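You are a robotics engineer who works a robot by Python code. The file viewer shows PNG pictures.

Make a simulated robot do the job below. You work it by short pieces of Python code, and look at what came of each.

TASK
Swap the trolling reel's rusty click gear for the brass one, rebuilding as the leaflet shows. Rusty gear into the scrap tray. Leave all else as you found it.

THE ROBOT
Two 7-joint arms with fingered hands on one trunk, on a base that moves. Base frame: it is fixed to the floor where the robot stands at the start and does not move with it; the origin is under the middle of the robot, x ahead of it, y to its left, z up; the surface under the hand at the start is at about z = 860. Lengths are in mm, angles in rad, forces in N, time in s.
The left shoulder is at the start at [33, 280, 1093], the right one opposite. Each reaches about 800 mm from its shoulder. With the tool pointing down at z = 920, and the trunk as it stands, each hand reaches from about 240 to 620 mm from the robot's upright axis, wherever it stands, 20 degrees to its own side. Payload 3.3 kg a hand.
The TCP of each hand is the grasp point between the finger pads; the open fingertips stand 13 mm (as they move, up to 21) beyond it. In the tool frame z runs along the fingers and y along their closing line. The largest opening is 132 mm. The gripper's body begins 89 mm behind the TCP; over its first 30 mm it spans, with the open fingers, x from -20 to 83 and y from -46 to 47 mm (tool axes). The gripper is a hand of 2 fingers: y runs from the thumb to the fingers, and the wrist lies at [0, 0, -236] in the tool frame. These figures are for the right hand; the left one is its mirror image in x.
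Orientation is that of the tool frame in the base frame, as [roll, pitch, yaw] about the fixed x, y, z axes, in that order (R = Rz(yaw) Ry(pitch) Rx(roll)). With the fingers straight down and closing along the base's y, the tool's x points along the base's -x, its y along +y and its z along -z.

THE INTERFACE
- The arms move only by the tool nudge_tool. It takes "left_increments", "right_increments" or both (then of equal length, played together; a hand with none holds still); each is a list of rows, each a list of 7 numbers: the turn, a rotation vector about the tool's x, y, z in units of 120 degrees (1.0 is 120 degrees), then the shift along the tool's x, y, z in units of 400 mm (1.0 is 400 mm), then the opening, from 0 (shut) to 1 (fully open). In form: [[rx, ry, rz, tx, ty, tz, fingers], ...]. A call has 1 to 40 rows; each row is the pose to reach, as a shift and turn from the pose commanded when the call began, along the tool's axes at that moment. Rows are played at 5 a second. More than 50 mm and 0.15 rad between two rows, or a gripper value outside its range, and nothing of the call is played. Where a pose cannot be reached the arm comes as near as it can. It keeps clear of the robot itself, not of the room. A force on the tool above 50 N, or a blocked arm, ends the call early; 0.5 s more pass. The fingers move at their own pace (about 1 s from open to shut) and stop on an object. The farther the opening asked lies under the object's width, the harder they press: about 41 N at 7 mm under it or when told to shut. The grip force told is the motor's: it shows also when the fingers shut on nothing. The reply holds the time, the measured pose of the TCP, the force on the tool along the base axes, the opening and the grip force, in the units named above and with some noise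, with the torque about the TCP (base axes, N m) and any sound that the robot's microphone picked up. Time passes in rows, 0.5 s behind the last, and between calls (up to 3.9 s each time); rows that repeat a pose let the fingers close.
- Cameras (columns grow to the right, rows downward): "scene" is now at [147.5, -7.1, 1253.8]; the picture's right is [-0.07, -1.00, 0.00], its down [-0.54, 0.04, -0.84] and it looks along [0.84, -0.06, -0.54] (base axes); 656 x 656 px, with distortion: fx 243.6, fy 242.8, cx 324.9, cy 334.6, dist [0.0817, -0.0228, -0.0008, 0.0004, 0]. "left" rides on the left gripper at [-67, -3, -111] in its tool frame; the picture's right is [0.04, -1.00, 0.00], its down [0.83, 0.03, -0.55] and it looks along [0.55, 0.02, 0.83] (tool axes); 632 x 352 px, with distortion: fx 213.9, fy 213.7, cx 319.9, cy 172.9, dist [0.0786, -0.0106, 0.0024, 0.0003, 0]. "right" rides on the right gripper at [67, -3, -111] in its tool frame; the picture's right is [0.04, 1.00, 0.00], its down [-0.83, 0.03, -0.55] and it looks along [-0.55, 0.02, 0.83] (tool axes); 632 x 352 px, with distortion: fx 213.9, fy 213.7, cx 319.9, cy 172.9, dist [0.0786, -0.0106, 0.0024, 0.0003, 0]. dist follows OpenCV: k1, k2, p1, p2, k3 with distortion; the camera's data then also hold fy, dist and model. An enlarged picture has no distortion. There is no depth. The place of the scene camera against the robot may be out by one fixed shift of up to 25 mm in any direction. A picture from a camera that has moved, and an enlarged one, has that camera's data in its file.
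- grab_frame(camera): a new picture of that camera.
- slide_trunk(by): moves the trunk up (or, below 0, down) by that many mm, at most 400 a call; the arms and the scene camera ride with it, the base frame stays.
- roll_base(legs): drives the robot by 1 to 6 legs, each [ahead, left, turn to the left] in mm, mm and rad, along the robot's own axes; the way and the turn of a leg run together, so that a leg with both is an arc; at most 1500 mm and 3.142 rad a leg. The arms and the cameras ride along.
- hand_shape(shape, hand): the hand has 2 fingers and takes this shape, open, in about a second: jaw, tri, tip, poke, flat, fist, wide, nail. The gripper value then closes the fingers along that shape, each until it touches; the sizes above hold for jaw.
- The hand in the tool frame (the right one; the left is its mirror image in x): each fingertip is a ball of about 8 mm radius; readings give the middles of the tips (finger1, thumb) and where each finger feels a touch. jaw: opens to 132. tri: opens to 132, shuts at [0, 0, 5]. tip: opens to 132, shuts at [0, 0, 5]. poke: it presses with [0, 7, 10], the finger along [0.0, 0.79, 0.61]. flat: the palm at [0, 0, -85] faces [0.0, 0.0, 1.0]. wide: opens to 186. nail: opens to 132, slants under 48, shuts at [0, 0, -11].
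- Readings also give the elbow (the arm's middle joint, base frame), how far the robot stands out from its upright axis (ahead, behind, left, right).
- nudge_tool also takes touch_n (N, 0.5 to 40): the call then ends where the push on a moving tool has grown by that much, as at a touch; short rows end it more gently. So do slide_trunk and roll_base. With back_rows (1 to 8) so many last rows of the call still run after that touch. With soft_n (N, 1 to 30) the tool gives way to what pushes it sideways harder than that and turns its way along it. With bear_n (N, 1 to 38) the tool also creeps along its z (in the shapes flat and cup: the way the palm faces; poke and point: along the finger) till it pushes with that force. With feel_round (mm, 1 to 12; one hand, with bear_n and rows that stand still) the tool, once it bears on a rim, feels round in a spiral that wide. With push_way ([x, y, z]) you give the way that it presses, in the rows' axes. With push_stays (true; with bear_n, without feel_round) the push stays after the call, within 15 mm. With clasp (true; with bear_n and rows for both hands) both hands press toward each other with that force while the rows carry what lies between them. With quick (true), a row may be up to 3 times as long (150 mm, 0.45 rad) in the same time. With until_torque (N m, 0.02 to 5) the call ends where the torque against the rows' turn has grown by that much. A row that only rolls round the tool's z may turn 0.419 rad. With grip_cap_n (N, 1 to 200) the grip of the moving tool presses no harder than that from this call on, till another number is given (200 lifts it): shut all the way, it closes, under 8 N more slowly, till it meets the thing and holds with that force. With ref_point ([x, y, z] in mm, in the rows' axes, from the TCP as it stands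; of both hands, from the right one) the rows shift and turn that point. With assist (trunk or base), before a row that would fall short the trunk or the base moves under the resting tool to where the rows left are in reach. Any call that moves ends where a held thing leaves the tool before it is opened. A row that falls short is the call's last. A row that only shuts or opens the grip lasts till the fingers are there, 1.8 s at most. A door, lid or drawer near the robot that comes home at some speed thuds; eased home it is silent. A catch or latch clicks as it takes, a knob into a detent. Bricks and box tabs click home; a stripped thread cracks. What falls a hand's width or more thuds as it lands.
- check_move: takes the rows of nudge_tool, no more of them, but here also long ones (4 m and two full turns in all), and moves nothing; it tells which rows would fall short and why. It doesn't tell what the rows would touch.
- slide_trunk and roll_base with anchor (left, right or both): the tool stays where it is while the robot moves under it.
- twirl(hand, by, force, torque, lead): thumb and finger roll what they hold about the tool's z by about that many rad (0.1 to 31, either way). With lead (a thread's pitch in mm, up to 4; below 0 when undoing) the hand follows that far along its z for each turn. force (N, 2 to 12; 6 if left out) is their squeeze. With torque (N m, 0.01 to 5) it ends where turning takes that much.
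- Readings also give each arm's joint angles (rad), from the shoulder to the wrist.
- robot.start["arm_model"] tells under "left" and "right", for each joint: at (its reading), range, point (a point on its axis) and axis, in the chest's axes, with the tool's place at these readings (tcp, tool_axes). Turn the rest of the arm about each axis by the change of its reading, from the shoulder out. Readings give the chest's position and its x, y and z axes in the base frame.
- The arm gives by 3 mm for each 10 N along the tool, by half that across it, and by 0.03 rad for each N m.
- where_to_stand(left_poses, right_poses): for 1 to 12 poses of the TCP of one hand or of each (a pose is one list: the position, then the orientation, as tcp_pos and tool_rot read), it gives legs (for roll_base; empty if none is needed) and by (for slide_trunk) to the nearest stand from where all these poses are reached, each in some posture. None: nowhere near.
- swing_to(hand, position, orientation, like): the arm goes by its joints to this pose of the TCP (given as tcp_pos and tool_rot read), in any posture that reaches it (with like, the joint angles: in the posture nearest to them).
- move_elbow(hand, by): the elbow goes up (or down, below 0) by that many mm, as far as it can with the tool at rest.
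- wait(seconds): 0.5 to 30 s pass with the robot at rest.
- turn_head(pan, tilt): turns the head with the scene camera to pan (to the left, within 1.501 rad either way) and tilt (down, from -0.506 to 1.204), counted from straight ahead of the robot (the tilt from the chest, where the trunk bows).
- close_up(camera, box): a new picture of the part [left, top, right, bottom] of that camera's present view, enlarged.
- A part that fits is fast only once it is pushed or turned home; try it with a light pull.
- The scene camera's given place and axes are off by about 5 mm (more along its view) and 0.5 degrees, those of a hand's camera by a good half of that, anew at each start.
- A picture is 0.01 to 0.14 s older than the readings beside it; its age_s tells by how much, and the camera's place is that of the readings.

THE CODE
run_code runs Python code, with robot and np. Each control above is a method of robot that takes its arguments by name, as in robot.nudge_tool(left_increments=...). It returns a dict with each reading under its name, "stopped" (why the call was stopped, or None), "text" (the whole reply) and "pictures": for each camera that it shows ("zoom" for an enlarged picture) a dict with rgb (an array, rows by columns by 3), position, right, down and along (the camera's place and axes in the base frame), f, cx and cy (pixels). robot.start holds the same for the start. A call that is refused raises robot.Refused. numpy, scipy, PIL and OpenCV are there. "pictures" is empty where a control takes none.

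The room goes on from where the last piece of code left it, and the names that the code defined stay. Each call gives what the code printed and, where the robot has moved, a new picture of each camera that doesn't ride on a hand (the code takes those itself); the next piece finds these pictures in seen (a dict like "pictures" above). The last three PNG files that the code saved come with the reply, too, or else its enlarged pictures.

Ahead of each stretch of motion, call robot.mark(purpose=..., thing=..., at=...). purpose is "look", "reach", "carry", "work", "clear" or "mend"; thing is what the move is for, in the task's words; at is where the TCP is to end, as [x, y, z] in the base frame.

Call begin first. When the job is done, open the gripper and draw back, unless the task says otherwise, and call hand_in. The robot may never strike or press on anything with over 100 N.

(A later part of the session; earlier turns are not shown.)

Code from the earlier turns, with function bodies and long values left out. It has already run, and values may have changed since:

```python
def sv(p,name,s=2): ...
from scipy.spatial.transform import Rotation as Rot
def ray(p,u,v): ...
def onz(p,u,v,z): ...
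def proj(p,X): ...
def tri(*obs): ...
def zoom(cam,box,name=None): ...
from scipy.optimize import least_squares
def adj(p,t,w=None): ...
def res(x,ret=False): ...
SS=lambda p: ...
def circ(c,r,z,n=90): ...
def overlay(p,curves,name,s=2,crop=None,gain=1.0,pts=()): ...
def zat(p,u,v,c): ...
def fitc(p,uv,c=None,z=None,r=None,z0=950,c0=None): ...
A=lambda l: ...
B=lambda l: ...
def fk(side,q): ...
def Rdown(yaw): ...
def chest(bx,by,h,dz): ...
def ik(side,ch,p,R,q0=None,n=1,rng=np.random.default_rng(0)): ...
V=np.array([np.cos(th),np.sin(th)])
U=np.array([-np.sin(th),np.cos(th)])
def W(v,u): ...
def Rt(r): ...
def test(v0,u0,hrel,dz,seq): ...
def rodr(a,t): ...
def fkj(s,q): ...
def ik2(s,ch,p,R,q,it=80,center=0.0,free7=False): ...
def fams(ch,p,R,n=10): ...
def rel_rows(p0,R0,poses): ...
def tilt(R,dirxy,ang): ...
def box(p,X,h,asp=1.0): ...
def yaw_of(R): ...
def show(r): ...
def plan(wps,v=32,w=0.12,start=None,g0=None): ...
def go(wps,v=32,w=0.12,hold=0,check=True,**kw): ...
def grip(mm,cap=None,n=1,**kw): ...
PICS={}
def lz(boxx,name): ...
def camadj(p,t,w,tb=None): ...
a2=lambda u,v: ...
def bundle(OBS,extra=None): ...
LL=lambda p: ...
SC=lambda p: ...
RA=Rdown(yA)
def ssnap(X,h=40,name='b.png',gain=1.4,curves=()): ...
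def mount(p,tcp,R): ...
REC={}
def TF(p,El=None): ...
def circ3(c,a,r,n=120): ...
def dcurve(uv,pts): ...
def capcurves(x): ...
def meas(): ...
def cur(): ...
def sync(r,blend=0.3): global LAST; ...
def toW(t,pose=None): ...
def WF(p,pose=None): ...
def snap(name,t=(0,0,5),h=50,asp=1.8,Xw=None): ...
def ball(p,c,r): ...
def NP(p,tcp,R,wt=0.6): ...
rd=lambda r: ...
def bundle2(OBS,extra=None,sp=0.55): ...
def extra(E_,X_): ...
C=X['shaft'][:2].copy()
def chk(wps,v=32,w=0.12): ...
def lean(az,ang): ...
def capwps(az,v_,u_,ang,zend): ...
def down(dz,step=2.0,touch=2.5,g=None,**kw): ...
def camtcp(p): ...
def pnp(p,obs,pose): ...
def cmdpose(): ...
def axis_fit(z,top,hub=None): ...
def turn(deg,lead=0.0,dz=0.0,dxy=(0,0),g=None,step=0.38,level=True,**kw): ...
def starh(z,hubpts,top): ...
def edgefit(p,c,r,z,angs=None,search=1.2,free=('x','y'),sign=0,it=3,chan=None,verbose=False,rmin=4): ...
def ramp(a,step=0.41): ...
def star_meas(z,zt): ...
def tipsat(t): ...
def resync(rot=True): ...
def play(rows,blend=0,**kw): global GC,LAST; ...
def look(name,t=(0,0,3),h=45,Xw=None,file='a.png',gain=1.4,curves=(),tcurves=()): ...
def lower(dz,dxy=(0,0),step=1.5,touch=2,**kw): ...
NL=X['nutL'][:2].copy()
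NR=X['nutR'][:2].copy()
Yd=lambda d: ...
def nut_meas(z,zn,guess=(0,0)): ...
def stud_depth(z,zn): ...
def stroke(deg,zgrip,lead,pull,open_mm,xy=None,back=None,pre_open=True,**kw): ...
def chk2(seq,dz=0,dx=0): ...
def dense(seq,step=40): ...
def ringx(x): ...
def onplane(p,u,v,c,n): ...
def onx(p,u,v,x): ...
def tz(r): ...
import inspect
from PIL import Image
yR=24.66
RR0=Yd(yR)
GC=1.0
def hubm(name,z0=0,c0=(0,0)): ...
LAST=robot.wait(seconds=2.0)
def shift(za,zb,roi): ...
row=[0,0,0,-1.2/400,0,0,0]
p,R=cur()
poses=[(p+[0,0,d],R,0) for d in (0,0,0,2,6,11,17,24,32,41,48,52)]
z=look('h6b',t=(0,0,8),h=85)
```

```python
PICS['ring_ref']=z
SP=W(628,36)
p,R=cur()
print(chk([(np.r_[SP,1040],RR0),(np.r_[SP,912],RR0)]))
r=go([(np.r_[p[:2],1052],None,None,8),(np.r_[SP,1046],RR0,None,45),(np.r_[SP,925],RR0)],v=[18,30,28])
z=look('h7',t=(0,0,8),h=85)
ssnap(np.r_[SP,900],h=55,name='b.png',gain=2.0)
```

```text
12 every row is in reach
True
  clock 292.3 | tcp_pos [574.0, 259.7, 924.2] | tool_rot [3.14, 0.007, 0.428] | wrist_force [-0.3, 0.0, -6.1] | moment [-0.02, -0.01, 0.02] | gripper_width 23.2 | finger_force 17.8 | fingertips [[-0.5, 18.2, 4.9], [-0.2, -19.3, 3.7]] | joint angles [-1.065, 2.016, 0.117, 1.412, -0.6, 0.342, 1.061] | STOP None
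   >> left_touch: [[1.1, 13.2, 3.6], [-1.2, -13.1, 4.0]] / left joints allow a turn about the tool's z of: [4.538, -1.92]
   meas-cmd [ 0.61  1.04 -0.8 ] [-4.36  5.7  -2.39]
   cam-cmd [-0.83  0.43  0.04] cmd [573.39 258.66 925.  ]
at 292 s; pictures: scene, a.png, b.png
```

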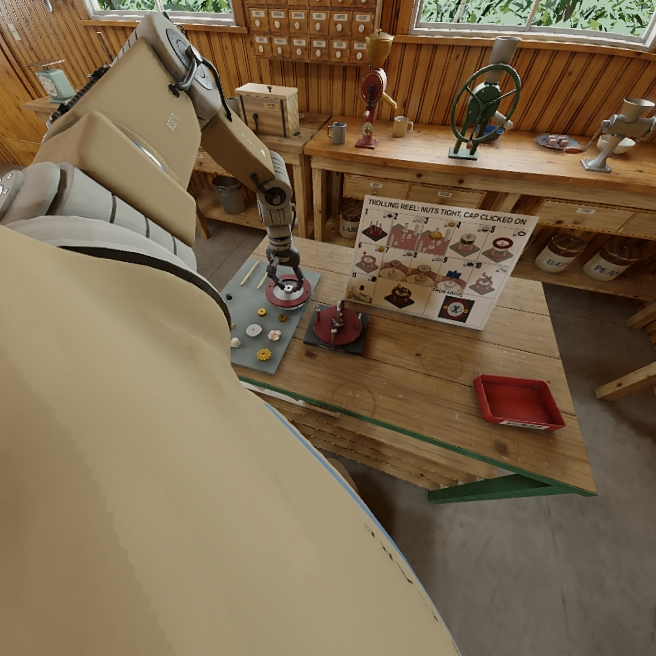

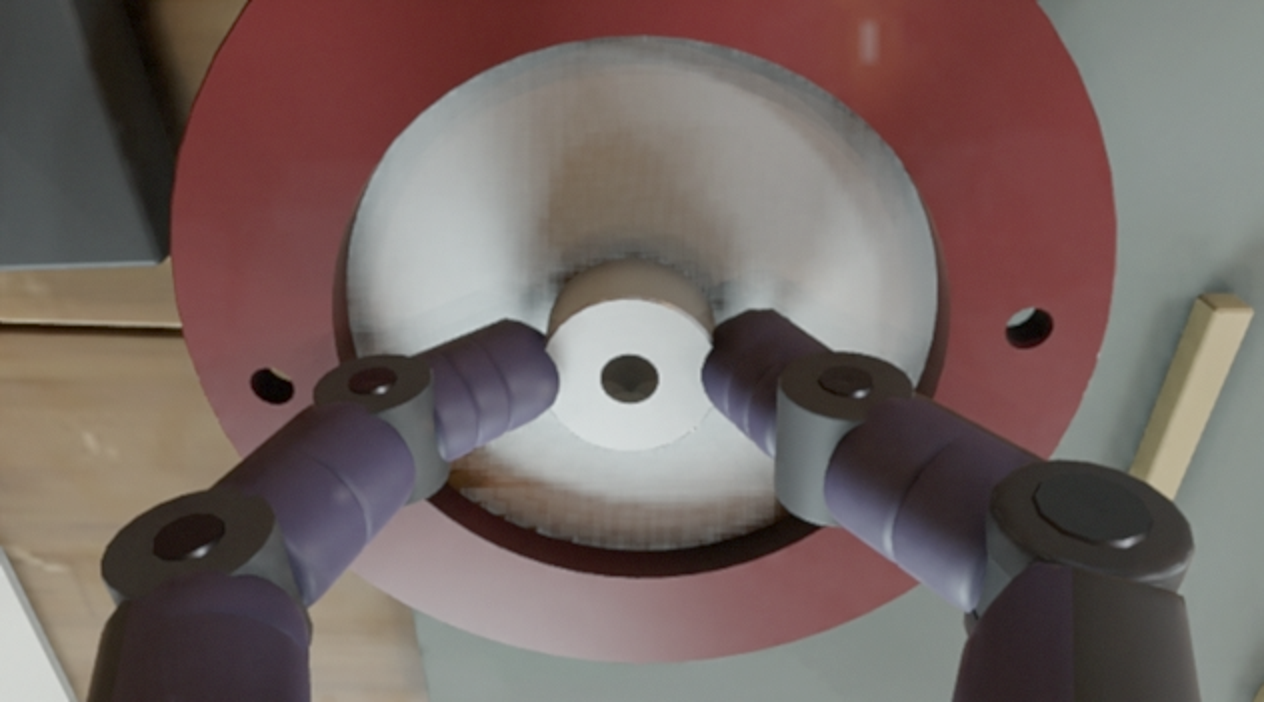

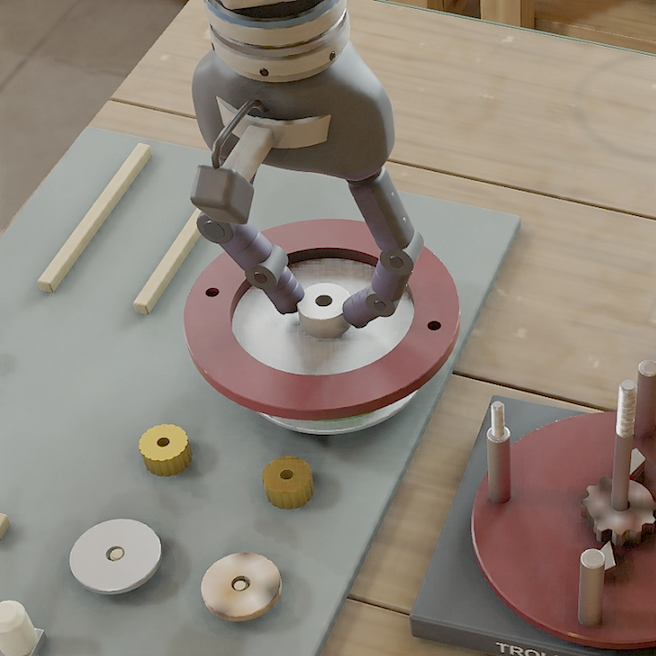

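```python
r=down(15,step=2.5,touch=4.5)
```

```text
clock 293.9 | tcp_pos [571.9, 258.1, 915.8] | tool_rot [3.14, 0.007, 0.428] | wrist_force [-0.1, 0.0, -3.9] | moment [-0.03, 0.0, 0.02] | gripper_width 23.3 | finger_force 17.8 | fingertips [[-0.5, 18.0, 4.5], [-0.2, -19.3, 3.7]] | joint angles [-1.107, 2.018, 0.133, 1.401, -0.578, 0.339, 1.07] | STOP stopped in row 5 (left hand): the force on the tool changed by as much as was asked; the commanded pose now lies on the row's line, as far along as the tool got
   >> left_touch: [[1.0, 13.3, 4.2], [-1.8, -12.6, 4.0]] / left joints allow a turn about the tool's z of: [4.363, -1.92] / stopped in row 5 (left hand): the force on the tool changed by as much as was asked; the commanded pose now lies on the row's line, as far along as the tool got
   resync [573.76 258.72 916.43] moved [0.37 0.06 6.43] 
   meas-cmd [-1.86 -0.62 -0.63] [-4.36  5.7  -2.39]
at 294 s; pictures: scene
```

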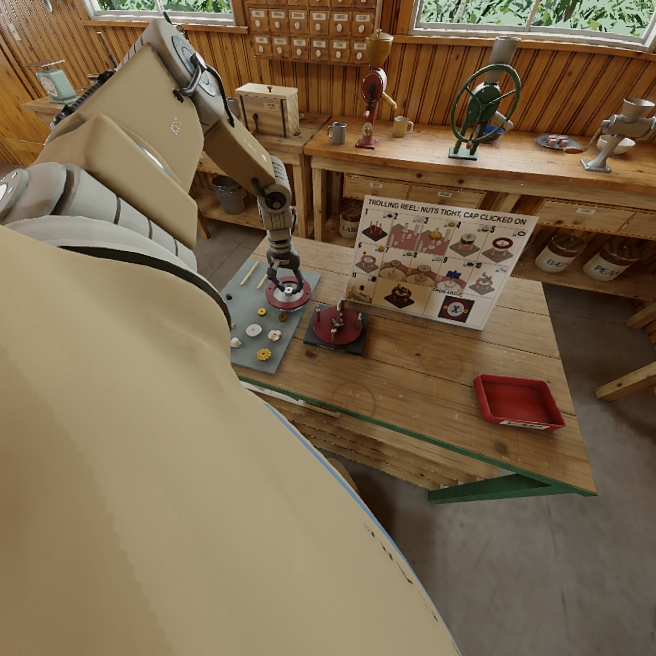

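```python
p,R=cur()
r=play(rel_rows(p,R,[(p+[0,0,-1.3],R,0),(p+[0,0,-1.3],R,0)]))
robot.mark(purpose='clear',thing='spool and ring, parked on the mat',at=[*map(float,SP),960.0])
r=grip(38)
REC['spool_mat']=cur()
z=look('h8',t=(0,0,8),h=85)
zz=snap('h8a',t=(0,0,3),h=40)
print('bore',edgefit(TF(zz),(0,0.3),4.5,0.5,search=1.5,free=('x','y','z'),rmin=2))
zs=ssnap(np.r_[C,900],h=22,name='b.png',gain=2.0)
Image.open('b.png').resize((1312,1312),Image.BICUBIC).save('b.png')
```

```text
clock 294.4 | tcp_pos [573.2, 258.0, 917.4] | tool_rot [3.14, 0.007, 0.428] | wrist_force [0.1, -0.4, -3.8] | moment [-0.05, 0.0, 0.02] | gripper_width 23.3 | finger_force 18.3 | fingertips [[-0.5, 18.0, 4.5], [-0.2, -19.3, 3.7]] | joint angles [-1.11, 2.018, 0.134, 1.398, -0.574, 0.342, 1.068] | STOP None
   >> left_touch: [[0.8, 13.1, 4.2], [-0.9, -12.9, 4.5]] / left joints allow a turn about the tool's z of: [4.363, -1.92]
   meas-cmd [-0.56 -0.72  2.27] [-4.36  5.7  -2.39]
  clock 295.4 | tcp_pos [573.2, 258.6, 915.3] | tool_rot [3.14, 0.007, 0.428] | wrist_force [-0.2, 0.3, -0.5] | moment [0.02, -0.02, -0.03] | gripper_width 39.7 | finger_force 0.1 | fingertips [[-0.3, 26.5, 4.3], [0.6, -28.2, 4.0]] | joint angles [-1.119, 2.019, 0.138, 1.395, -0.571, 0.342, 1.07] | STOP None
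   >> left_mean force: [-0.22, 0.01, -0.13] / left joints allow a turn about the tool's z of: [4.363, -1.92]
   meas-cmd [-0.56 -0.12  0.17] [-4.36  5.7  -2.39]
   cam-cmd [-1.31 -0.74  0.28] cmd [573.76 258.72 915.13]
bore (array([ 0.65,  0.49,  4.5 , -0.5 ]), 0.003, 90)
at 295 s; pictures: scene, a.png, b.png
```

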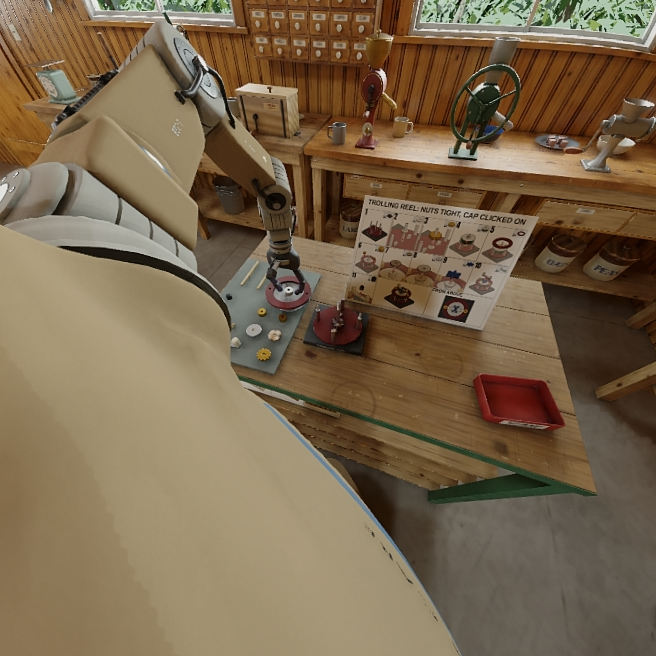

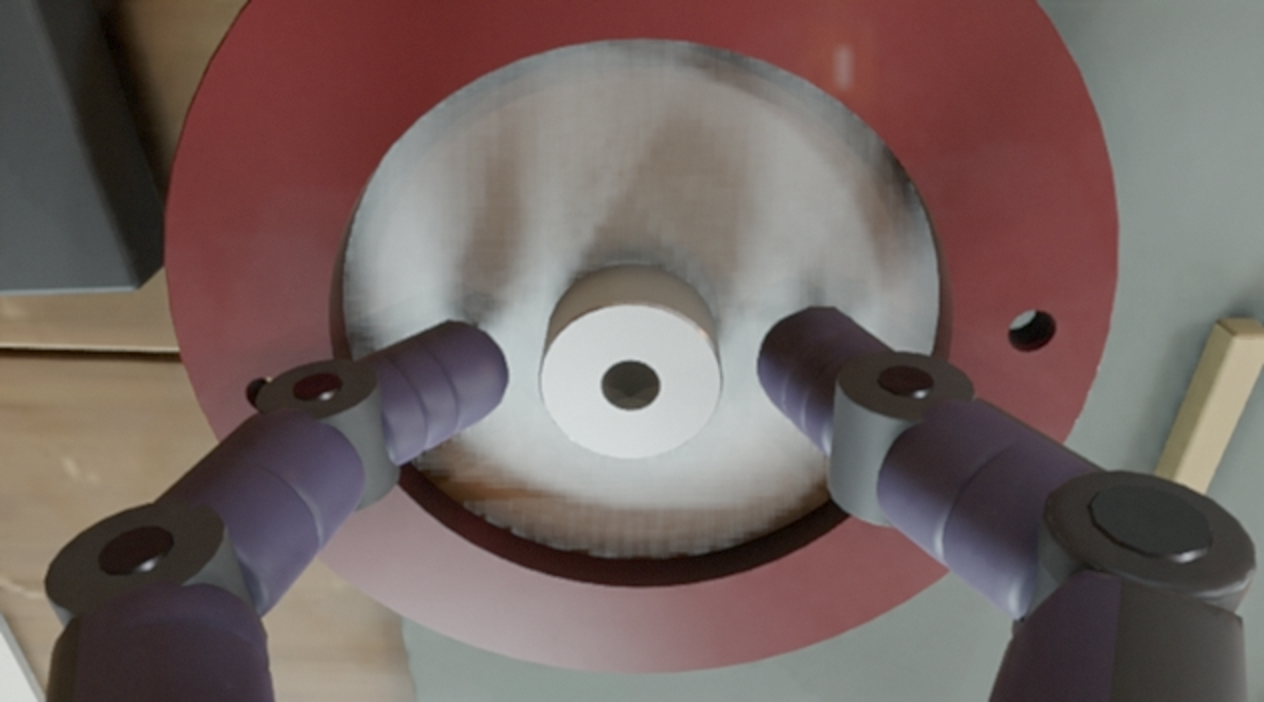

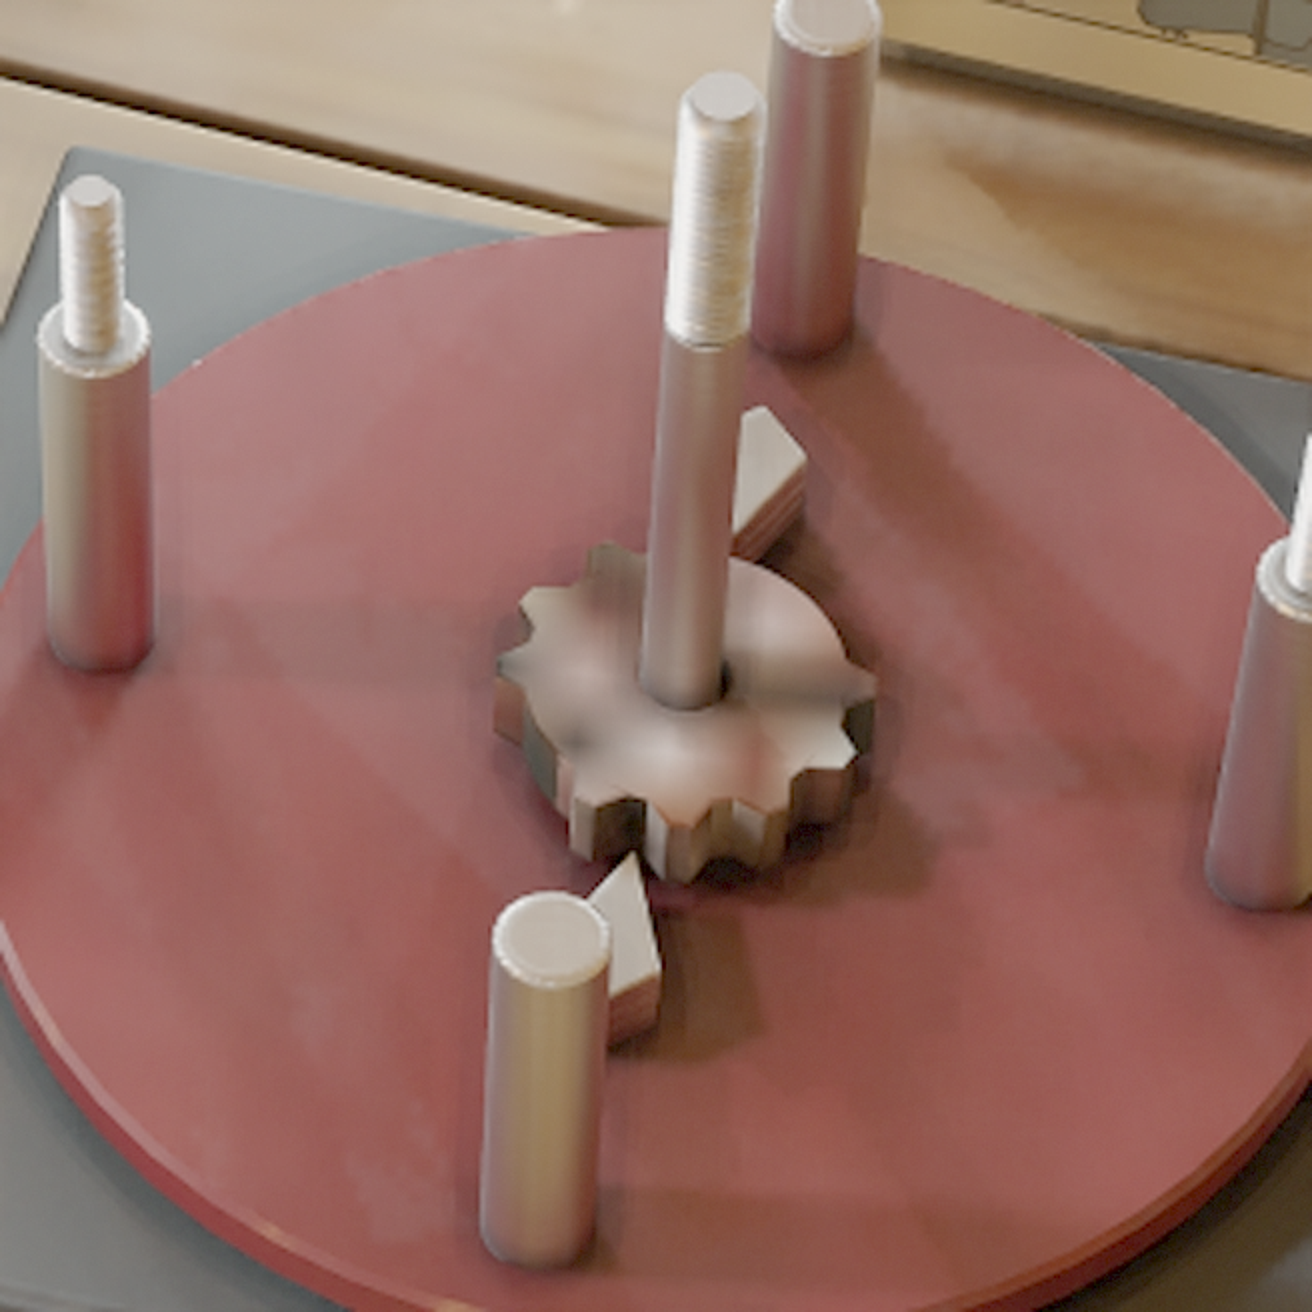

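```python
ps=SC(zs)
b2=lambda u,v:((u+.5)/2-.5,(v+.5)/2-.5)
print('shaft top',onz(ps,*b2(723,94),986.7),'studL',onz(ps,*b2(91,191),957.1), 'C',C,'NL',NL)
teeth=[(603,541),(528,591),(497,664),(578,795),(676,822),(766,812),(848,755),(876,688)]
for zz in (898,900,902,904):
    P_=np.array([onz(ps,*b2(*t),zz)[:2] for t in teeth])
    s=least_squares(lambda x:np.linalg.norm(P_-x[:2],axis=1)-x[2],[*C,23]);print(zz,s.x[:2]-C,s.x[2],np.round(np.degrees(np.arctan2(*(P_-s.x[:2]).T[::-1])),1))
d=np.array([np.cos(np.radians(yR)),np.sin(np.radians(yR))])
overlay(ps,[circ(C,23,901),circ(C,23,892),circ(C,72,890),circ(C-60*d,6,890),circ(C-60*d,6,936.5),circ(NL,6,890),circ(NR,6,890),circ(NL,6,936.5),circ(C,3,986.7),circ(C+60*d,6,890)],'b.png',gain=2)
```

```text
shaft top [575.77  66.8  986.7 ] studL [551.12 121.31 957.1 ] C [575.84  66.13] NL [550.78 120.76]
898 [3.81 2.18] 19.06061989197857 [  63.5   94.7  125.4 -177.1 -146.  -118.3  -84.2  -56.5]
900 [2.47 1.29] 18.99266331821984 [  63.5   94.7  125.4 -177.1 -146.  -118.3  -84.2  -56.5]
902 [1.13 0.4 ] 18.9247067441555 [  63.5   94.7  125.4 -177.1 -146.  -118.3  -84.2  -56.5]
904 [-0.21 -0.48] 18.856750170941847 [  63.5   94.7  125.4 -177.1 -146.  -118.3  -84.2  -56.5]
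at 295 s; pictures: b.png
```

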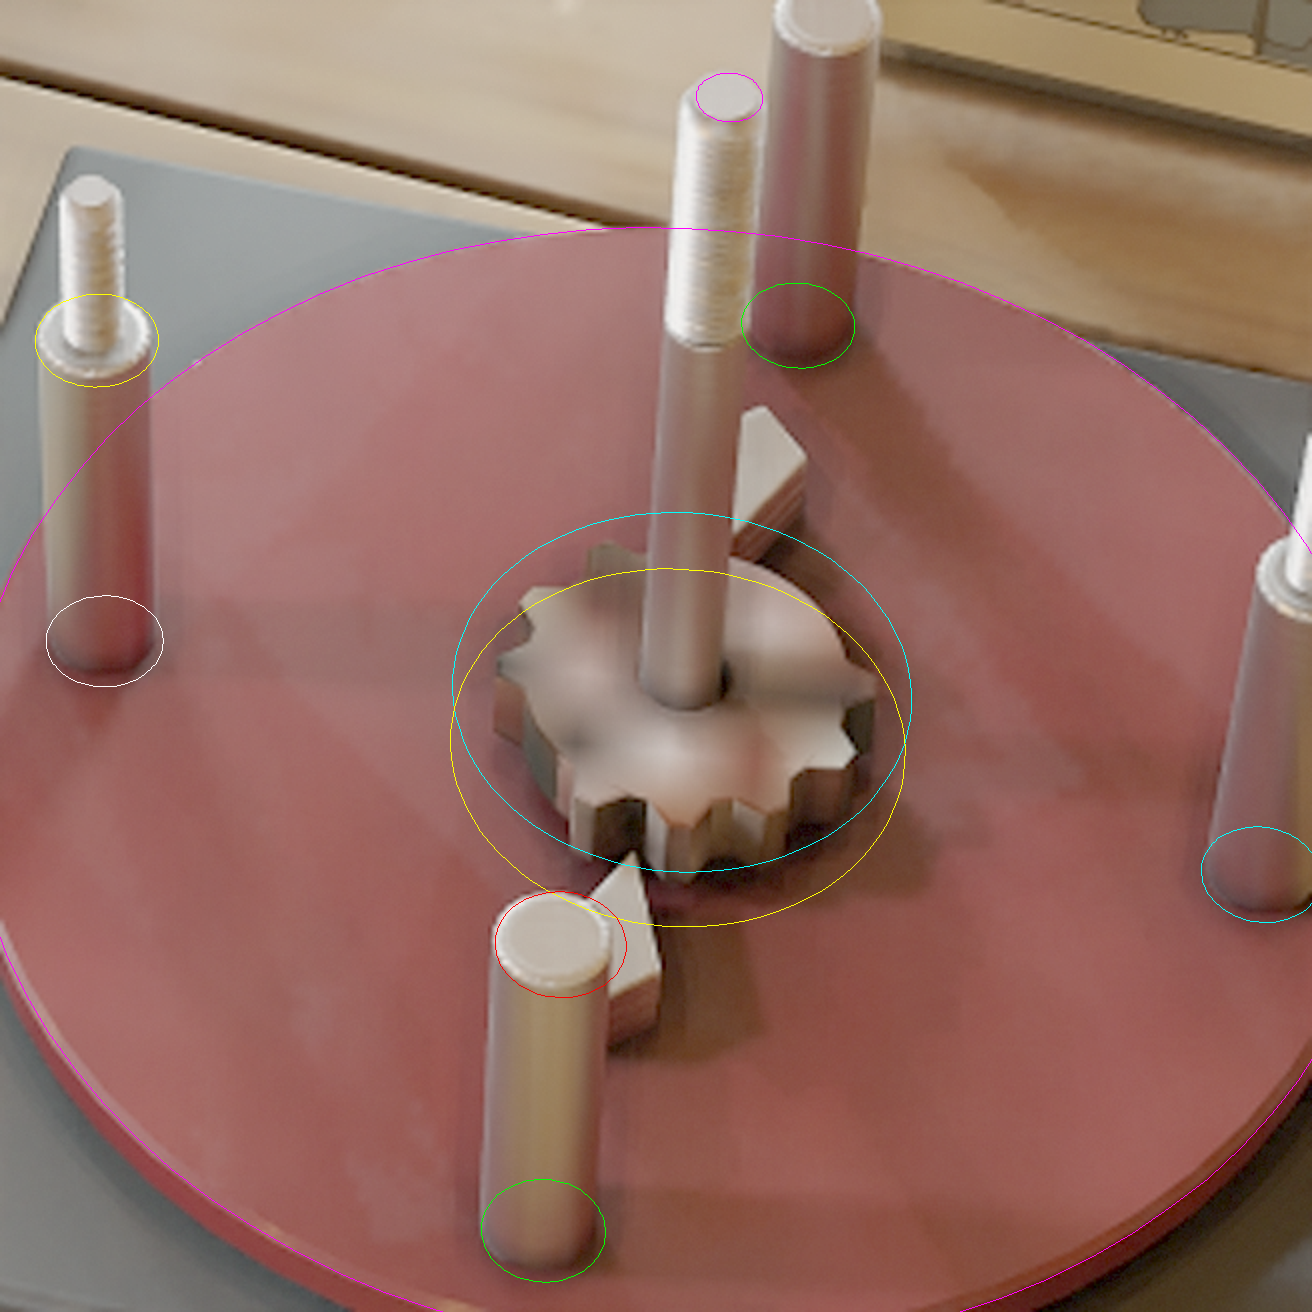

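```python
zt=ssnap(np.array([660,-395,880]),h=65,name='b.png',gain=1.5)
Image.open('b.png').resize((1312,1312),Image.BICUBIC).save('b.png')
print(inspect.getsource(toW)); print(Rot.from_matrix(RA).as_euler('xyz',degrees=True))
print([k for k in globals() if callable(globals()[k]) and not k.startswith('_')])
```

```text
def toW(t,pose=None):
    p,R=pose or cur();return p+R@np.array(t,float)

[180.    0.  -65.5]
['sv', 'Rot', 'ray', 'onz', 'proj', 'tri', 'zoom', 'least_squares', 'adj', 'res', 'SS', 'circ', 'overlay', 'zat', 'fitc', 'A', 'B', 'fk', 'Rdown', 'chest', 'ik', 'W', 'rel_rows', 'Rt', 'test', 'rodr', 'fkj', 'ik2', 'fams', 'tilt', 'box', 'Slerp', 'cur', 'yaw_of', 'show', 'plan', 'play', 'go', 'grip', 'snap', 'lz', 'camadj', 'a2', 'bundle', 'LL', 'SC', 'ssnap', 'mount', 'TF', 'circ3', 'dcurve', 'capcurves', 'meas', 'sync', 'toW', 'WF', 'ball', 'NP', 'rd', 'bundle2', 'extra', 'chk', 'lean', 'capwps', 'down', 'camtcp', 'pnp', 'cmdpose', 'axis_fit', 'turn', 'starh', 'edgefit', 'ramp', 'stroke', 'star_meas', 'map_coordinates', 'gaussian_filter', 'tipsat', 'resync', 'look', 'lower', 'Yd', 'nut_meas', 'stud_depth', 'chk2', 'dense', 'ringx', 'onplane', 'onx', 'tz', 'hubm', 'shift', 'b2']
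at 295 s; pictures: b.png
```

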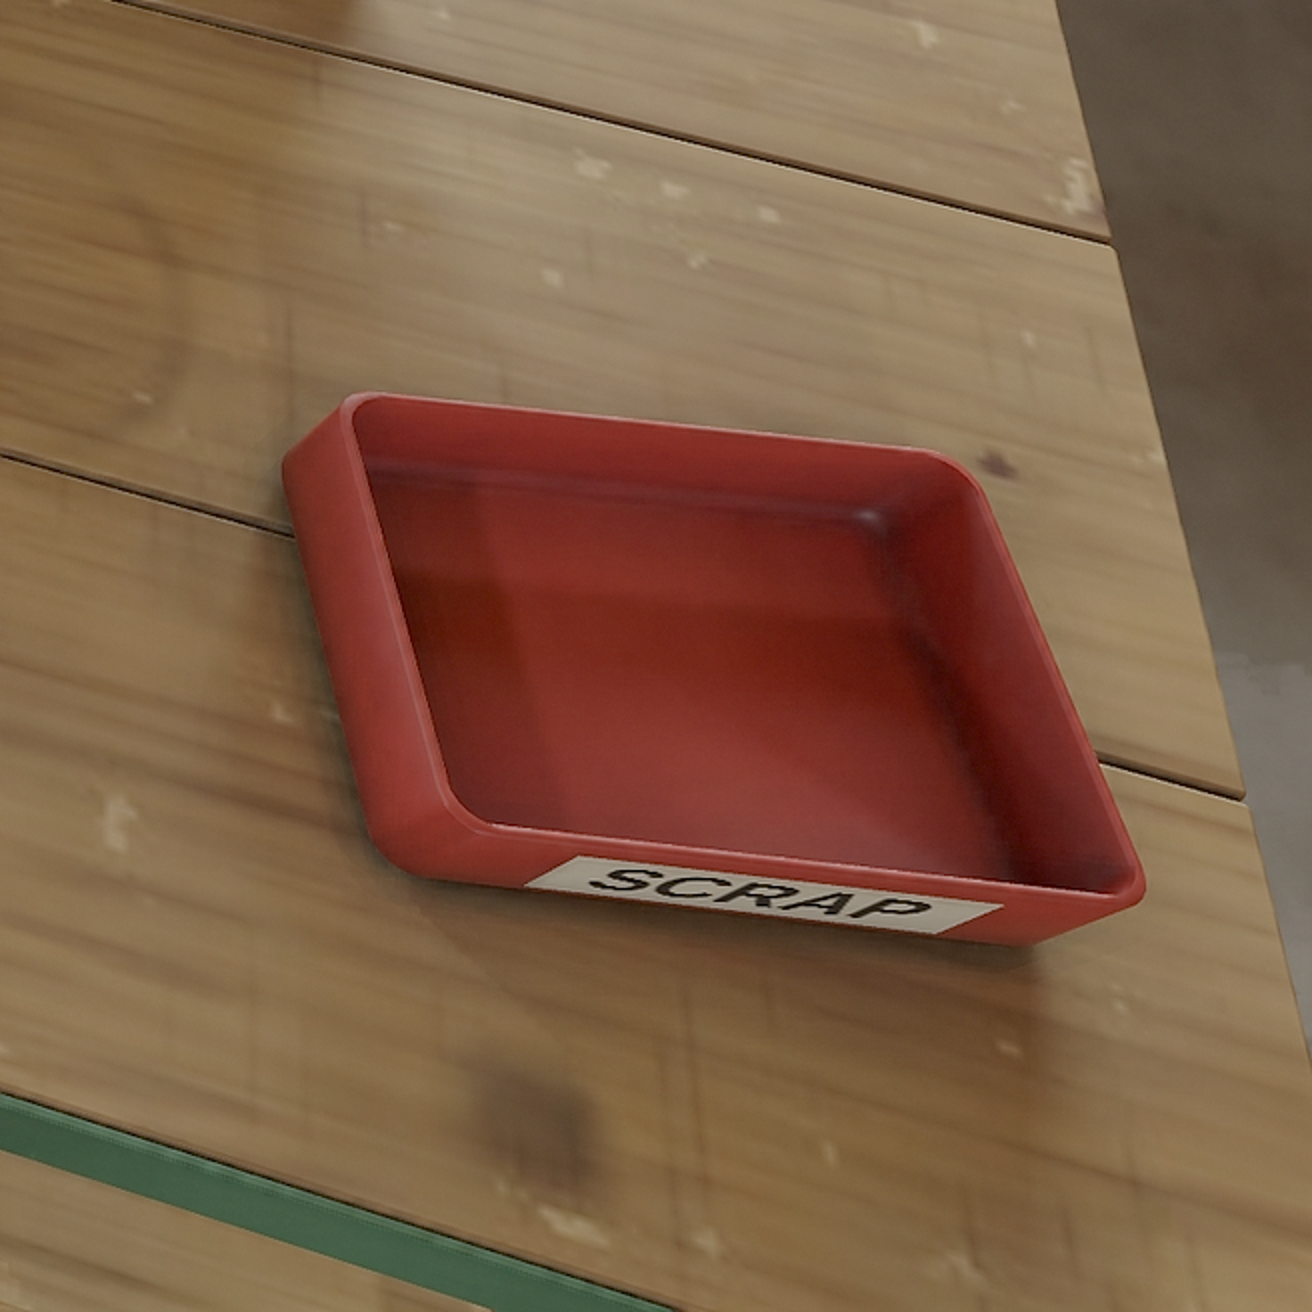

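```python
pt=SC(zt)
vu=lambda X:np.round([X[0]*V[0]+X[1]*V[1],X[0]*U[0]+X[1]*U[1]],1)
for zz in (885,890,895):
    print(zz,[ (vu(onz(pt,*b2(*q),zz))) for q in [(345,397),(975,458),(1145,902),(462,822)]])
print('foot',[vu(onz(pt,*b2(*q),860)) for q in [(283,470),(385,868),(1035,945)]])
```

```text
885 [array([ 521.4, -529.9]), array([ 552.2, -678.5]), array([ 444.5, -695.8]), array([ 416.4, -551.3])]
890 [array([ 518. , -527.3]), array([ 548.4, -674.6]), array([ 441.7, -691.9]), array([ 413.9, -548.6])]
895 [array([ 514.5, -524.8]), array([ 544.7, -670.8]), array([ 438.9, -687.9]), array([ 411.3, -545.9])]
foot [array([ 511.6, -526.4]), array([ 412. , -546.9]), array([ 439.7, -689.3])]
at 295 s; pictures: none, as the robot has not moved
```

```python
cp=np.array(LAST['chest position']);cR=np.array(LAST['chest axes']).T
print(cp,cR)
np.set_printoptions(precision=2,suppress=True,linewidth=200)
def famp(name,p,R,dz,n=14):
    f=fams((cp+[0,0,dz],cR),np.array(p,float),R,n)
    print(name,dz,' | '.join(f"{q} m{m} el{el}" for q,m,el in f))
dT=W(1,-1.5)
for dz in (0,-50,-100):
    famp('gear',np.r_[C,904],Yd(-11),dz)
    famp('brass',[369.4,162.1,888],Yd(21),dz)
    famp('spool',np.r_[SP,915],RR0,dz)
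    famp('handle',[330,288,891],RR0,dz)
    famp('cap',[454,419,885],RR0,dz)
    for tl in (0.3,0.45,0.6):
        famp('tray%.2f'%tl,np.r_[W(468,-578),890],tilt(Yd(-11),dT,tl),dz)
```

```text
[ 109.  -224.6 1337.5] [[ 0.95  0.32  0.01]
 [-0.32  0.95 -0.  ]
 [-0.01 -0.    1.  ]]
gear 0 [ 0.24  0.12  0.38  1.7   0.04 -1.96 -1.87] m0.04 el[ 317.   47. 1064.] | [ 1.6  -0.12  2.21  1.62  0.94 -0.    1.78] m0.29 el[ 488.  -69. 1329.] | [ 1.44  1.   -1.94  1.59 -1.1  -0.08  0.72] m0.37 el[ 456.  196. 1304.]
brass 0 [ 1.44  0.26  2.29  2.23  1.07 -0.51  1.43] m0.27 el[ 502.   37. 1283.] | [ 0.8   1.62 -1.69  2.24 -0.78 -0.48  1.11] m0.27 el[ 315.  309. 1325.] | [-0.4   1.67 -0.57  2.24 -0.67 -0.47  1.13] m0.27 el[ 334.  302. 1339.] | [-0.91  1.25  0.32  2.23 -1.18 -0.52  1.05] m0.24 el[ 257.  315. 1265.]
spool 0 [ 0.29  0.4   0.71  1.41  0.31 -1.9  -1.89] m0.11 el[ 347.  128. 1094.] | [1.57 0.47 2.15 1.28 1.01 0.16 2.11] m0.41 el[ 500.   98. 1321.] | [-1.12  2.13 -0.05  1.4  -0.36  0.39  1.22] m0.03 el[ 437.  220. 1378.] | [ 1.33  1.33 -1.8   1.24 -1.11  0.09  0.7 ] m0.36 el[ 391.  266. 1307.]
handle 0 [ 0.92  1.92 -2.01  2.   -0.49 -0.17  0.68] m0.52 el[ 242.  324. 1374.] | [-0.1   1.87 -1.37  2.01 -0.08 -0.14  0.83] m0.5 el[ 318.  302. 1397.] | [ 1.71  0.91  2.28  1.98  0.78 -0.22  1.13] m0.29 el[ 447.  212. 1341.] | [-1.13  0.81  0.9   1.92 -1.35 -0.39  0.41] m0.02 el[ 136.  301. 1243.] | [ 2.34  1.16  2.15  2.01  0.25 -0.14  0.95] m0.41 el[ 378.  272. 1391.]
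cap 0 [1.2  0.99 2.27 0.83 1.15 0.1  1.98] m0.3 el[ 414.  237. 1269.] | [ 2.87  1.59  2.51  1.03 -0.74  0.4   0.4 ] m0.05 el[ 324.  305. 1310.] | [ 0.71  1.56 -1.64  1.04 -0.71  0.41  0.43] m0.76 el[ 325.  305. 1313.] | [ 0.2   0.63  1.09  1.02  0.79 -1.7  -2.78] m0.31 el[ 329.  197. 1123.] | [-0.5   1.53 -0.32  1.01 -0.81  0.37  0.34] m0.65 el[ 320.  306. 1305.]
tray0.30 0 
tray0.45 0 [ 0.89 -0.17 -0.75  0.63 -0.48 -0.93 -0.25] m0.23 el[ 413. -105. 1175.] | [ 1.22 -0.29 -1.81  0.33 -0.79 -0.15  0.77] m0.11 el[ 418. -150. 1237.]
tray0.60 0 [ 1.13 -0.03 -1.64  0.83 -0.63 -0.54  0.71] m0.37 el[ 450.  -84. 1212.] | [ 0.7  -0.09 -0.76  0.93 -0.22 -0.95 -0.44] m0.31 el[ 389.  -73. 1129.]
gear -50 [ 1.77 -0.12  2.22  1.75  0.92  0.09  1.69] m0.28 el[ 484.  -70. 1327.] | [ 1.68  1.02 -2.08  1.71 -1.15 -0.    0.81] m0.32 el[ 454.  203. 1292.] | [-1.08  2.42  0.26  1.78 -0.57  0.18  1.05] m0.08 el[ 473.  144. 1369.]
brass -50 [ 1.73  0.36  2.25  2.39  0.92 -0.4   1.27] m0.12 el[ 504.   68. 1311.] | [-1.03  1.24  0.67  2.39 -1.42 -0.4   1.23] m0.05 el[ 251.  319. 1228.] | [ 0.5   1.75 -1.25  2.39 -0.91 -0.4   1.23] m0.12 el[ 305.  312. 1313.] | [-0.23  1.87 -0.71  2.39 -0.64 -0.39  1.24] m0.12 el[ 341.  292. 1348.]
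spool -50 [ 1.69  1.38 -2.03  1.34 -1.23  0.1   0.73] m0.23 el[ 382.  275. 1284.] | [-0.85  2.07 -0.07  1.48 -0.6   0.39  1.1 ] m0.3 el[ 414.  238. 1357.] | [1.77 0.45 2.12 1.42 0.96 0.27 1.99] m0.44 el[ 498.   96. 1322.]
handle -50 [ 2.13  0.91  2.02  2.12  0.63 -0.12  1.01] m0.39 el[ 427.  223. 1360.] | [ 0.77  2.06 -1.77  2.12 -0.59 -0.11  0.72] m0.39 el[ 223.  317. 1364.]
cap -50 [ 0.15  0.59  1.26  1.29  0.11 -1.89 -2.23] m0.12 el[ 313.  196. 1064.] | [2.24 1.16 2.28 1.28 0.27 0.53 1.17] m0.28 el[ 386.  268. 1332.] | [-0.37  1.83 -0.87  1.27 -0.35  0.52  0.75] m0.74 el[ 341.  295. 1329.] | [-0.87  1.37  0.65  0.97 -1.3   0.03  0.02] m0.16 el[ 291.  314. 1244.] | [ 1.2   1.68 -1.83  1.11 -1.    0.3   0.27] m0.46 el[ 301.  314. 1282.]
tray0.30 -50 [ 1.04 -0.27 -0.47  0.46 -0.52 -1.15 -0.41] m0.13 el[ 423. -133. 1169.]
tray0.45 -50 [ 0.88 -0.14 -0.63  0.84 -0.63 -1.13 -0.19] m0.26 el[ 418.  -95. 1123.] | [ 1.23 -0.12 -1.36  0.65 -0.95 -0.54  0.62] m0.28 el[ 451. -111. 1196.]
tray0.60 -50 [ 1.14  0.04 -1.39  1.   -0.8  -0.71  0.66] m0.44 el[ 462.  -66. 1169.] | [ 0.63 -0.14 -0.58  1.13 -0.1  -1.16 -0.71] m0.26 el[ 373.  -80. 1070.]
gear -100 [ 1.91  1.03 -2.19  1.79 -1.21  0.09  0.86] m0.25 el[ 448.  207. 1277.] | [ 1.93 -0.13  2.22  1.83  0.9   0.2   1.62] m0.27 el[ 474.  -68. 1324.] | [-0.94  2.33  0.37  1.85 -0.79  0.23  1.  ] m0.21 el[ 454.  170. 1338.]
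brass -100 [ 0.3   1.92 -0.94  2.51 -0.91 -0.26  1.33] m0.0 el[ 299.  304. 1317.] | [ 2.12  0.45  2.2   2.51  0.62 -0.28  1.19] m0.0 el[ 474.  102. 1355.]
spool -100 [ 2.1   1.38 -2.31  1.39 -1.36  0.13  0.75] m0.1 el[ 376.  278. 1258.] | [-0.62  2.1  -0.15  1.54 -0.73  0.44  1.06] m0.47 el[ 396.  242. 1336.] | [1.96 0.43 2.08 1.51 0.91 0.38 1.92] m0.49 el[ 489.   95. 1319.]
handle -100 [-1.15  2.4  -1.34  2.2   0.98 -0.04  1.  ] m0.0 el[ 457.  182. 1310.] | [ 2.26  0.79  1.81  2.22  0.7  -0.02  0.96] m0.3 el[ 427.  202. 1350.] | [ 0.65  2.21 -1.58  2.22 -0.64 -0.01  0.76] m0.3 el[ 209.  302. 1357.]
cap -100 [ 0.44  1.82 -1.17  1.26 -0.93  0.42  0.4 ] m0.54 el[ 299.  311. 1283.] | [2.29 1.02 2.04 1.35 0.51 0.55 1.31] m0.53 el[ 400.  248. 1314.] | [-0.32  2.   -1.03  1.38 -0.21  0.59  0.86] m0.57 el[ 346.  281. 1326.] | [ 0.97  1.76 -1.45  1.18 -1.17  0.27  0.24] m0.3 el[ 288.  318. 1256.]
tray0.30 -100 [ 1.07 -0.26 -0.38  0.61 -0.71 -1.32 -0.27] m0.14 el[ 430. -128. 1126.] | [ 1.59 -0.37 -2.43  0.52 -0.82  0.5   1.36] m0.03 el[ 426. -166. 1220.]
tray0.45 -100 [ 1.36 -0.09 -1.44  0.78 -1.1  -0.47  0.83] m0.31 el[ 464. -106. 1181.] | [ 1.03 -0.12 -0.66  0.85 -1.   -1.13  0.19] m0.28 el[ 441.  -98. 1109.] | [ 0.79 -0.23 -0.41  1.06 -0.35 -1.41 -0.59] m0.18 el[ 395. -107. 1057.]
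tray0.60 -100 [ 0.66 -0.15 -0.53  1.26 -0.2  -1.32 -0.66] m0.25 el[ 380.  -83. 1027.] | [ 0.87 -0.03 -0.71  1.16 -0.8  -1.17  0.1 ] m0.38 el[ 428.  -65. 1065.] | [ 1.4   0.04 -1.67  1.12 -0.93 -0.52  1.06] m0.44 el[ 481.  -73. 1183.]
at 295 s; pictures: none, as the robot has not moved
```

```python
RG=Yd(-11)
def t3(seq):
    p0,R0=cur();d=dense(seq,step=45)
    t=robot.check_move(left_increments=rel_rows(p0,R0,[(p,R,GC) for p,R in d]))['text'].split('\n')[0];return len(d),t[:150]
end=[(np.r_[C,1005],RG),(np.r_[C,903],RG)]
for via in [None,(600,0,985),(560,0,960),(560,30,945),(530,30,945),(500,30,945),(500,60,935),(470,40,935),(520,-20,950),(480,-20,950),(450,-40,960)]:
    seq=[(np.r_[SP,940],RR0)]+([] if via is None else [(np.r_[W(*via[:2]),via[2]],RR0)])+end
    print(via,t3(seq))
# joint-space swing preview
ch=(cp,cR);q0=np.array(LAST['left_joint angles'])
for za,zb in ((960,1010),(1000,1020),(1050,1050)):
    e,qa,m,el=ik2('left',ch,np.r_[SP,za],RR0,q0)
    e2,qb,m2,el2=ik2('left',ch,np.r_[C,zb],RG,[1.44,1.,-1.94,1.59,-1.1,-0.08,0.72],center=0.01)
    print(qa,el,qb,el2,m2)
    for s in np.linspace(0,1,9):
        e,Re,_,_=fkj('left',qa+(qb-qa)*s);Xw=cp+cR@e;print('   ',vu(Xw),Xw[2].round(),(cR@Re)[:,2])
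```

```text
None (7, 'left hand would fall short: row 7 (row 7: joint 1, 2 at its end (1 is at the shoulder); short by 17.0 mm and 0.0 rad; another posture of the arm reach')
(600, 0, 985) (7, 'left hand would fall short: row 7 (row 7: joint 1, 2 at its end (1 is at the shoulder); short by 17.0 mm and 0.0 rad; another posture of the arm reach')
(560, 0, 960) (7, 'left hand would fall short: row 7 (row 7: joint 1, 2 at its end (1 is at the shoulder); short by 17.0 mm and 0.0 rad; another posture of the arm reach')
(560, 30, 945) (8, 'left hand would fall short: row 8 (row 8: joint 1, 2 at its end (1 is at the shoulder); short by 16.0 mm and 0.0 rad; another posture of the arm reach')
(530, 30, 945) (9, 'left hand would fall short: row 9 (row 9: joint 1, 2 at its end (1 is at the shoulder); short by 16.0 mm and 0.0 rad; another posture of the arm reach')
(500, 30, 945) (9, 'left hand would fall short: row 9 (row 9: joint 1, 2 at its end (1 is at the shoulder); short by 14.0 mm and 0.0 rad; another posture of the arm reach')
(500, 60, 935) (9, 'left hand would fall short: row 9 (row 9: joint 1, 2 at its end (1 is at the shoulder); short by 14.0 mm and 0.0 rad; another posture of the arm reach')
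(470, 40, 935) (10, 'left hand would fall short: row 10 (row 10: joint 1, 2 at its end (1 is at the shoulder); short by 15.0 mm and 0.0 rad; another posture of the arm rea')
(520, -20, 950) (8, 'left hand would fall short: row 8 (row 8: joint 1, 2 at its end (1 is at the shoulder); short by 16.0 mm and 0.0 rad; another posture of the arm reach')
(480, -20, 950) (9, 'left hand would fall short: row 9 (row 9: joint 1, 2 at its end (1 is at the shoulder); short by 14.0 mm and 0.0 rad; another posture of the arm reach')
(450, -40, 960) (10, 'left hand would fall short: row 10 (row 10: joint 1, 2 at its end (1 is at the shoulder); short by 16.0 mm and 0.0 rad; another posture of the arm rea')
[-0.89  2.01  0.06  1.46 -0.71  0.36  1.03] [ 408.4   246.68 1393.74] [ 1.93  1.03 -2.2   1.8  -1.22  0.11  0.87] [ 446.96  207.13 1381.24] 0.24549011335447557
    [628.  36.] 960.0 [ 0. -0. -1.]
    [611.4  82.2] 970.0 [ 0.02 -0.01 -1.  ]
    [577.7  86.8] 952.0 [ 0.01 -0.09 -1.  ]
    [543.2  50.6] 925.0 [-0.02 -0.2  -0.98]
    [516.3 -10.9] 908.0 [-0.07 -0.3  -0.95]
    [500.5 -75.7] 909.0 [-0.12 -0.34 -0.93]
    [ 499.7 -124.9] 927.0 [-0.14 -0.3  -0.94]
    [ 519.4 -148.7] 960.0 [-0.11 -0.18 -0.98]
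    [ 561.3 -144.6] 1010.0 [ 0. -0. -1.]
[-0.68  2.02 -0.02  1.51 -0.83  0.38  1.  ] [ 395.09  251.44 1415.72] [ 1.98  1.03 -2.22  1.81 -1.23  0.13  0.87] [ 445.31  207.47 1388.12] 0.23384607745084396
    [628.  36.] 1000.0 [ 0. -0. -1.]
    [605.3  73.9] 996.0 [ 0.01 -0.04 -1.  ]
    [571.8  70.9] 971.0 [-0.   -0.13 -0.99]
    [540.   31.6] 943.0 [-0.03 -0.24 -0.97]
    [515.6 -27.7] 927.0 [-0.08 -0.33 -0.94]
    [501.5 -87. ] 928.0 [-0.13 -0.35 -0.93]
    [ 501.6 -130.5] 944.0 [-0.15 -0.3  -0.94]
    [ 521.1 -150.4] 974.0 [-0.11 -0.18 -0.98]
    [ 561.3 -144.6] 1020.0 [ 0. -0. -1.]
[-0.49  2.06 -0.09  1.54 -0.95  0.44  0.97] [ 380.91  251.66 1442.15] [ 2.11  1.01 -2.28  1.83 -1.27  0.2   0.89] [ 439.71  207.71 1408.51] 0.2005816012207542
    [628.  36.] 1050.0 [ 0. -0. -1.]
    [600.9  68.1] 1035.0 [ 0.01 -0.07 -1.  ]
    [567.5  58.1] 1003.0 [-0.01 -0.19 -0.98]
    [537.6  14.1] 973.0 [-0.04 -0.3  -0.95]
    [514.8 -46. ] 958.0 [-0.09 -0.38 -0.92]
    [ 501.6 -102.4] 959.0 [-0.14 -0.39 -0.91]
    [ 502.3 -141.1] 976.0 [-0.16 -0.32 -0.93]
    [ 522.1 -155.5] 1004.0 [-0.12 -0.18 -0.98]
    [ 561.3 -144.6] 1050.0 [ 0. -0. -1.]
at 295 s; pictures: scene
```

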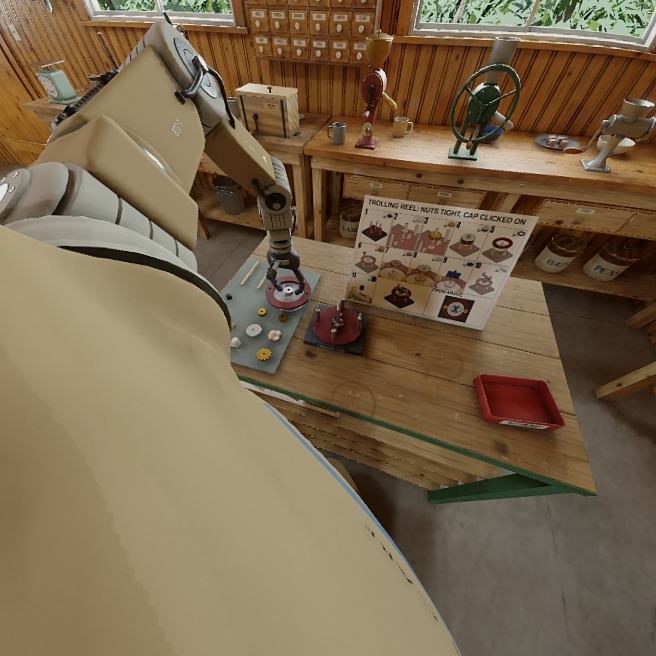

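```python
def selfmotion(p,R,q,sgn=-1,n=90,step=0.06,every=6):
    e,q,m,el=ik2('left',ch,p,R,q);nprev=None
    for k in range(n):
        if k%every==0: print('  ',q,el.round(),round(m,2))
        J=fkj('left',q)[2];nv=np.linalg.svd(J)[2][-1]
        if nprev is None:
            dz=(cR@fkj('left',q+nv*.01)[3][3])[2]-(cR@fkj('left',q)[3][3])[2]
            nv*=np.sign(dz)*sgn
        elif nv@nprev<0: nv=-nv
        nprev=nv;e,q,m,el=ik2('left',ch,p,R,q+nv*step)
        if m<0.005: print('   limit',q,el.round());break
for P_ in (np.r_[SP,945],np.r_[SP,1000],np.r_[W(600,-30),1000],np.r_[W(560,30),960]):
    print(vu(P_),P_[2]);selfmotion(P_,RR0,q0)
```

```text
[628.  36.] 945.0
   [-0.97  2.02  0.09  1.43 -0.66  0.35  1.05] [ 414.  244. 1385.] 0.18
   [-1.05  1.92  0.33  1.4  -0.85  0.28  0.93] [ 403.  257. 1367.] 0.1
   limit [-1.15  1.86  0.53  1.37 -0.96  0.23  0.86] [ 397.  263. 1354.]
[628.  36.] 1000.0
   [-0.68  2.02 -0.02  1.51 -0.83  0.38  1.  ] [ 395.  251. 1416.] 0.47
   [-0.74  1.91  0.2   1.46 -1.03  0.3   0.89] [ 386.  265. 1393.] 0.41
   [-0.87  1.82  0.47  1.42 -1.18  0.22  0.82] [ 381.  273. 1373.] 0.29
   [-1.04  1.77  0.74  1.39 -1.28  0.15  0.77] [ 378.  276. 1358.] 0.11
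   limit [-1.15  1.76  0.9   1.38 -1.32  0.12  0.74] [ 378.  278. 1351.]
[600. -30.] 1000.0
   [-0.75  2.08  0.12  1.71 -0.84  0.27  1.23] [ 409.  235. 1424.] 0.4
   [-0.83  1.96  0.36  1.68 -1.04  0.21  1.15] [ 401.  252. 1399.] 0.32
   [-0.97  1.88  0.62  1.65 -1.18  0.14  1.09] [ 396.  261. 1376.] 0.18
   limit [-1.15  1.83  0.89  1.63 -1.29  0.09  1.05] [ 393.  266. 1359.]
[560.  30.] 960.0
   [-0.49  1.86 -0.17  1.8  -0.86  0.1   1.08] [ 363.  281. 1392.] 0.6
   [-0.43  1.69 -0.02  1.77 -1.1   0.02  0.99] [ 345.  296. 1356.] 0.36
   [-0.58  1.6   0.24  1.75 -1.22 -0.04  0.95] [ 338.  300. 1335.] 0.24
   [-0.83  1.59  0.5   1.75 -1.25 -0.05  0.94] [ 337.  301. 1331.] 0.22
   [-1.08  1.58  0.76  1.74 -1.25 -0.05  0.93] [ 337.  301. 1330.] 0.07
   limit [-1.15  1.58  0.85  1.74 -1.26 -0.05  0.93] [ 337.  301. 1330.]
at 295 s; pictures: none, as the robot has not moved
```

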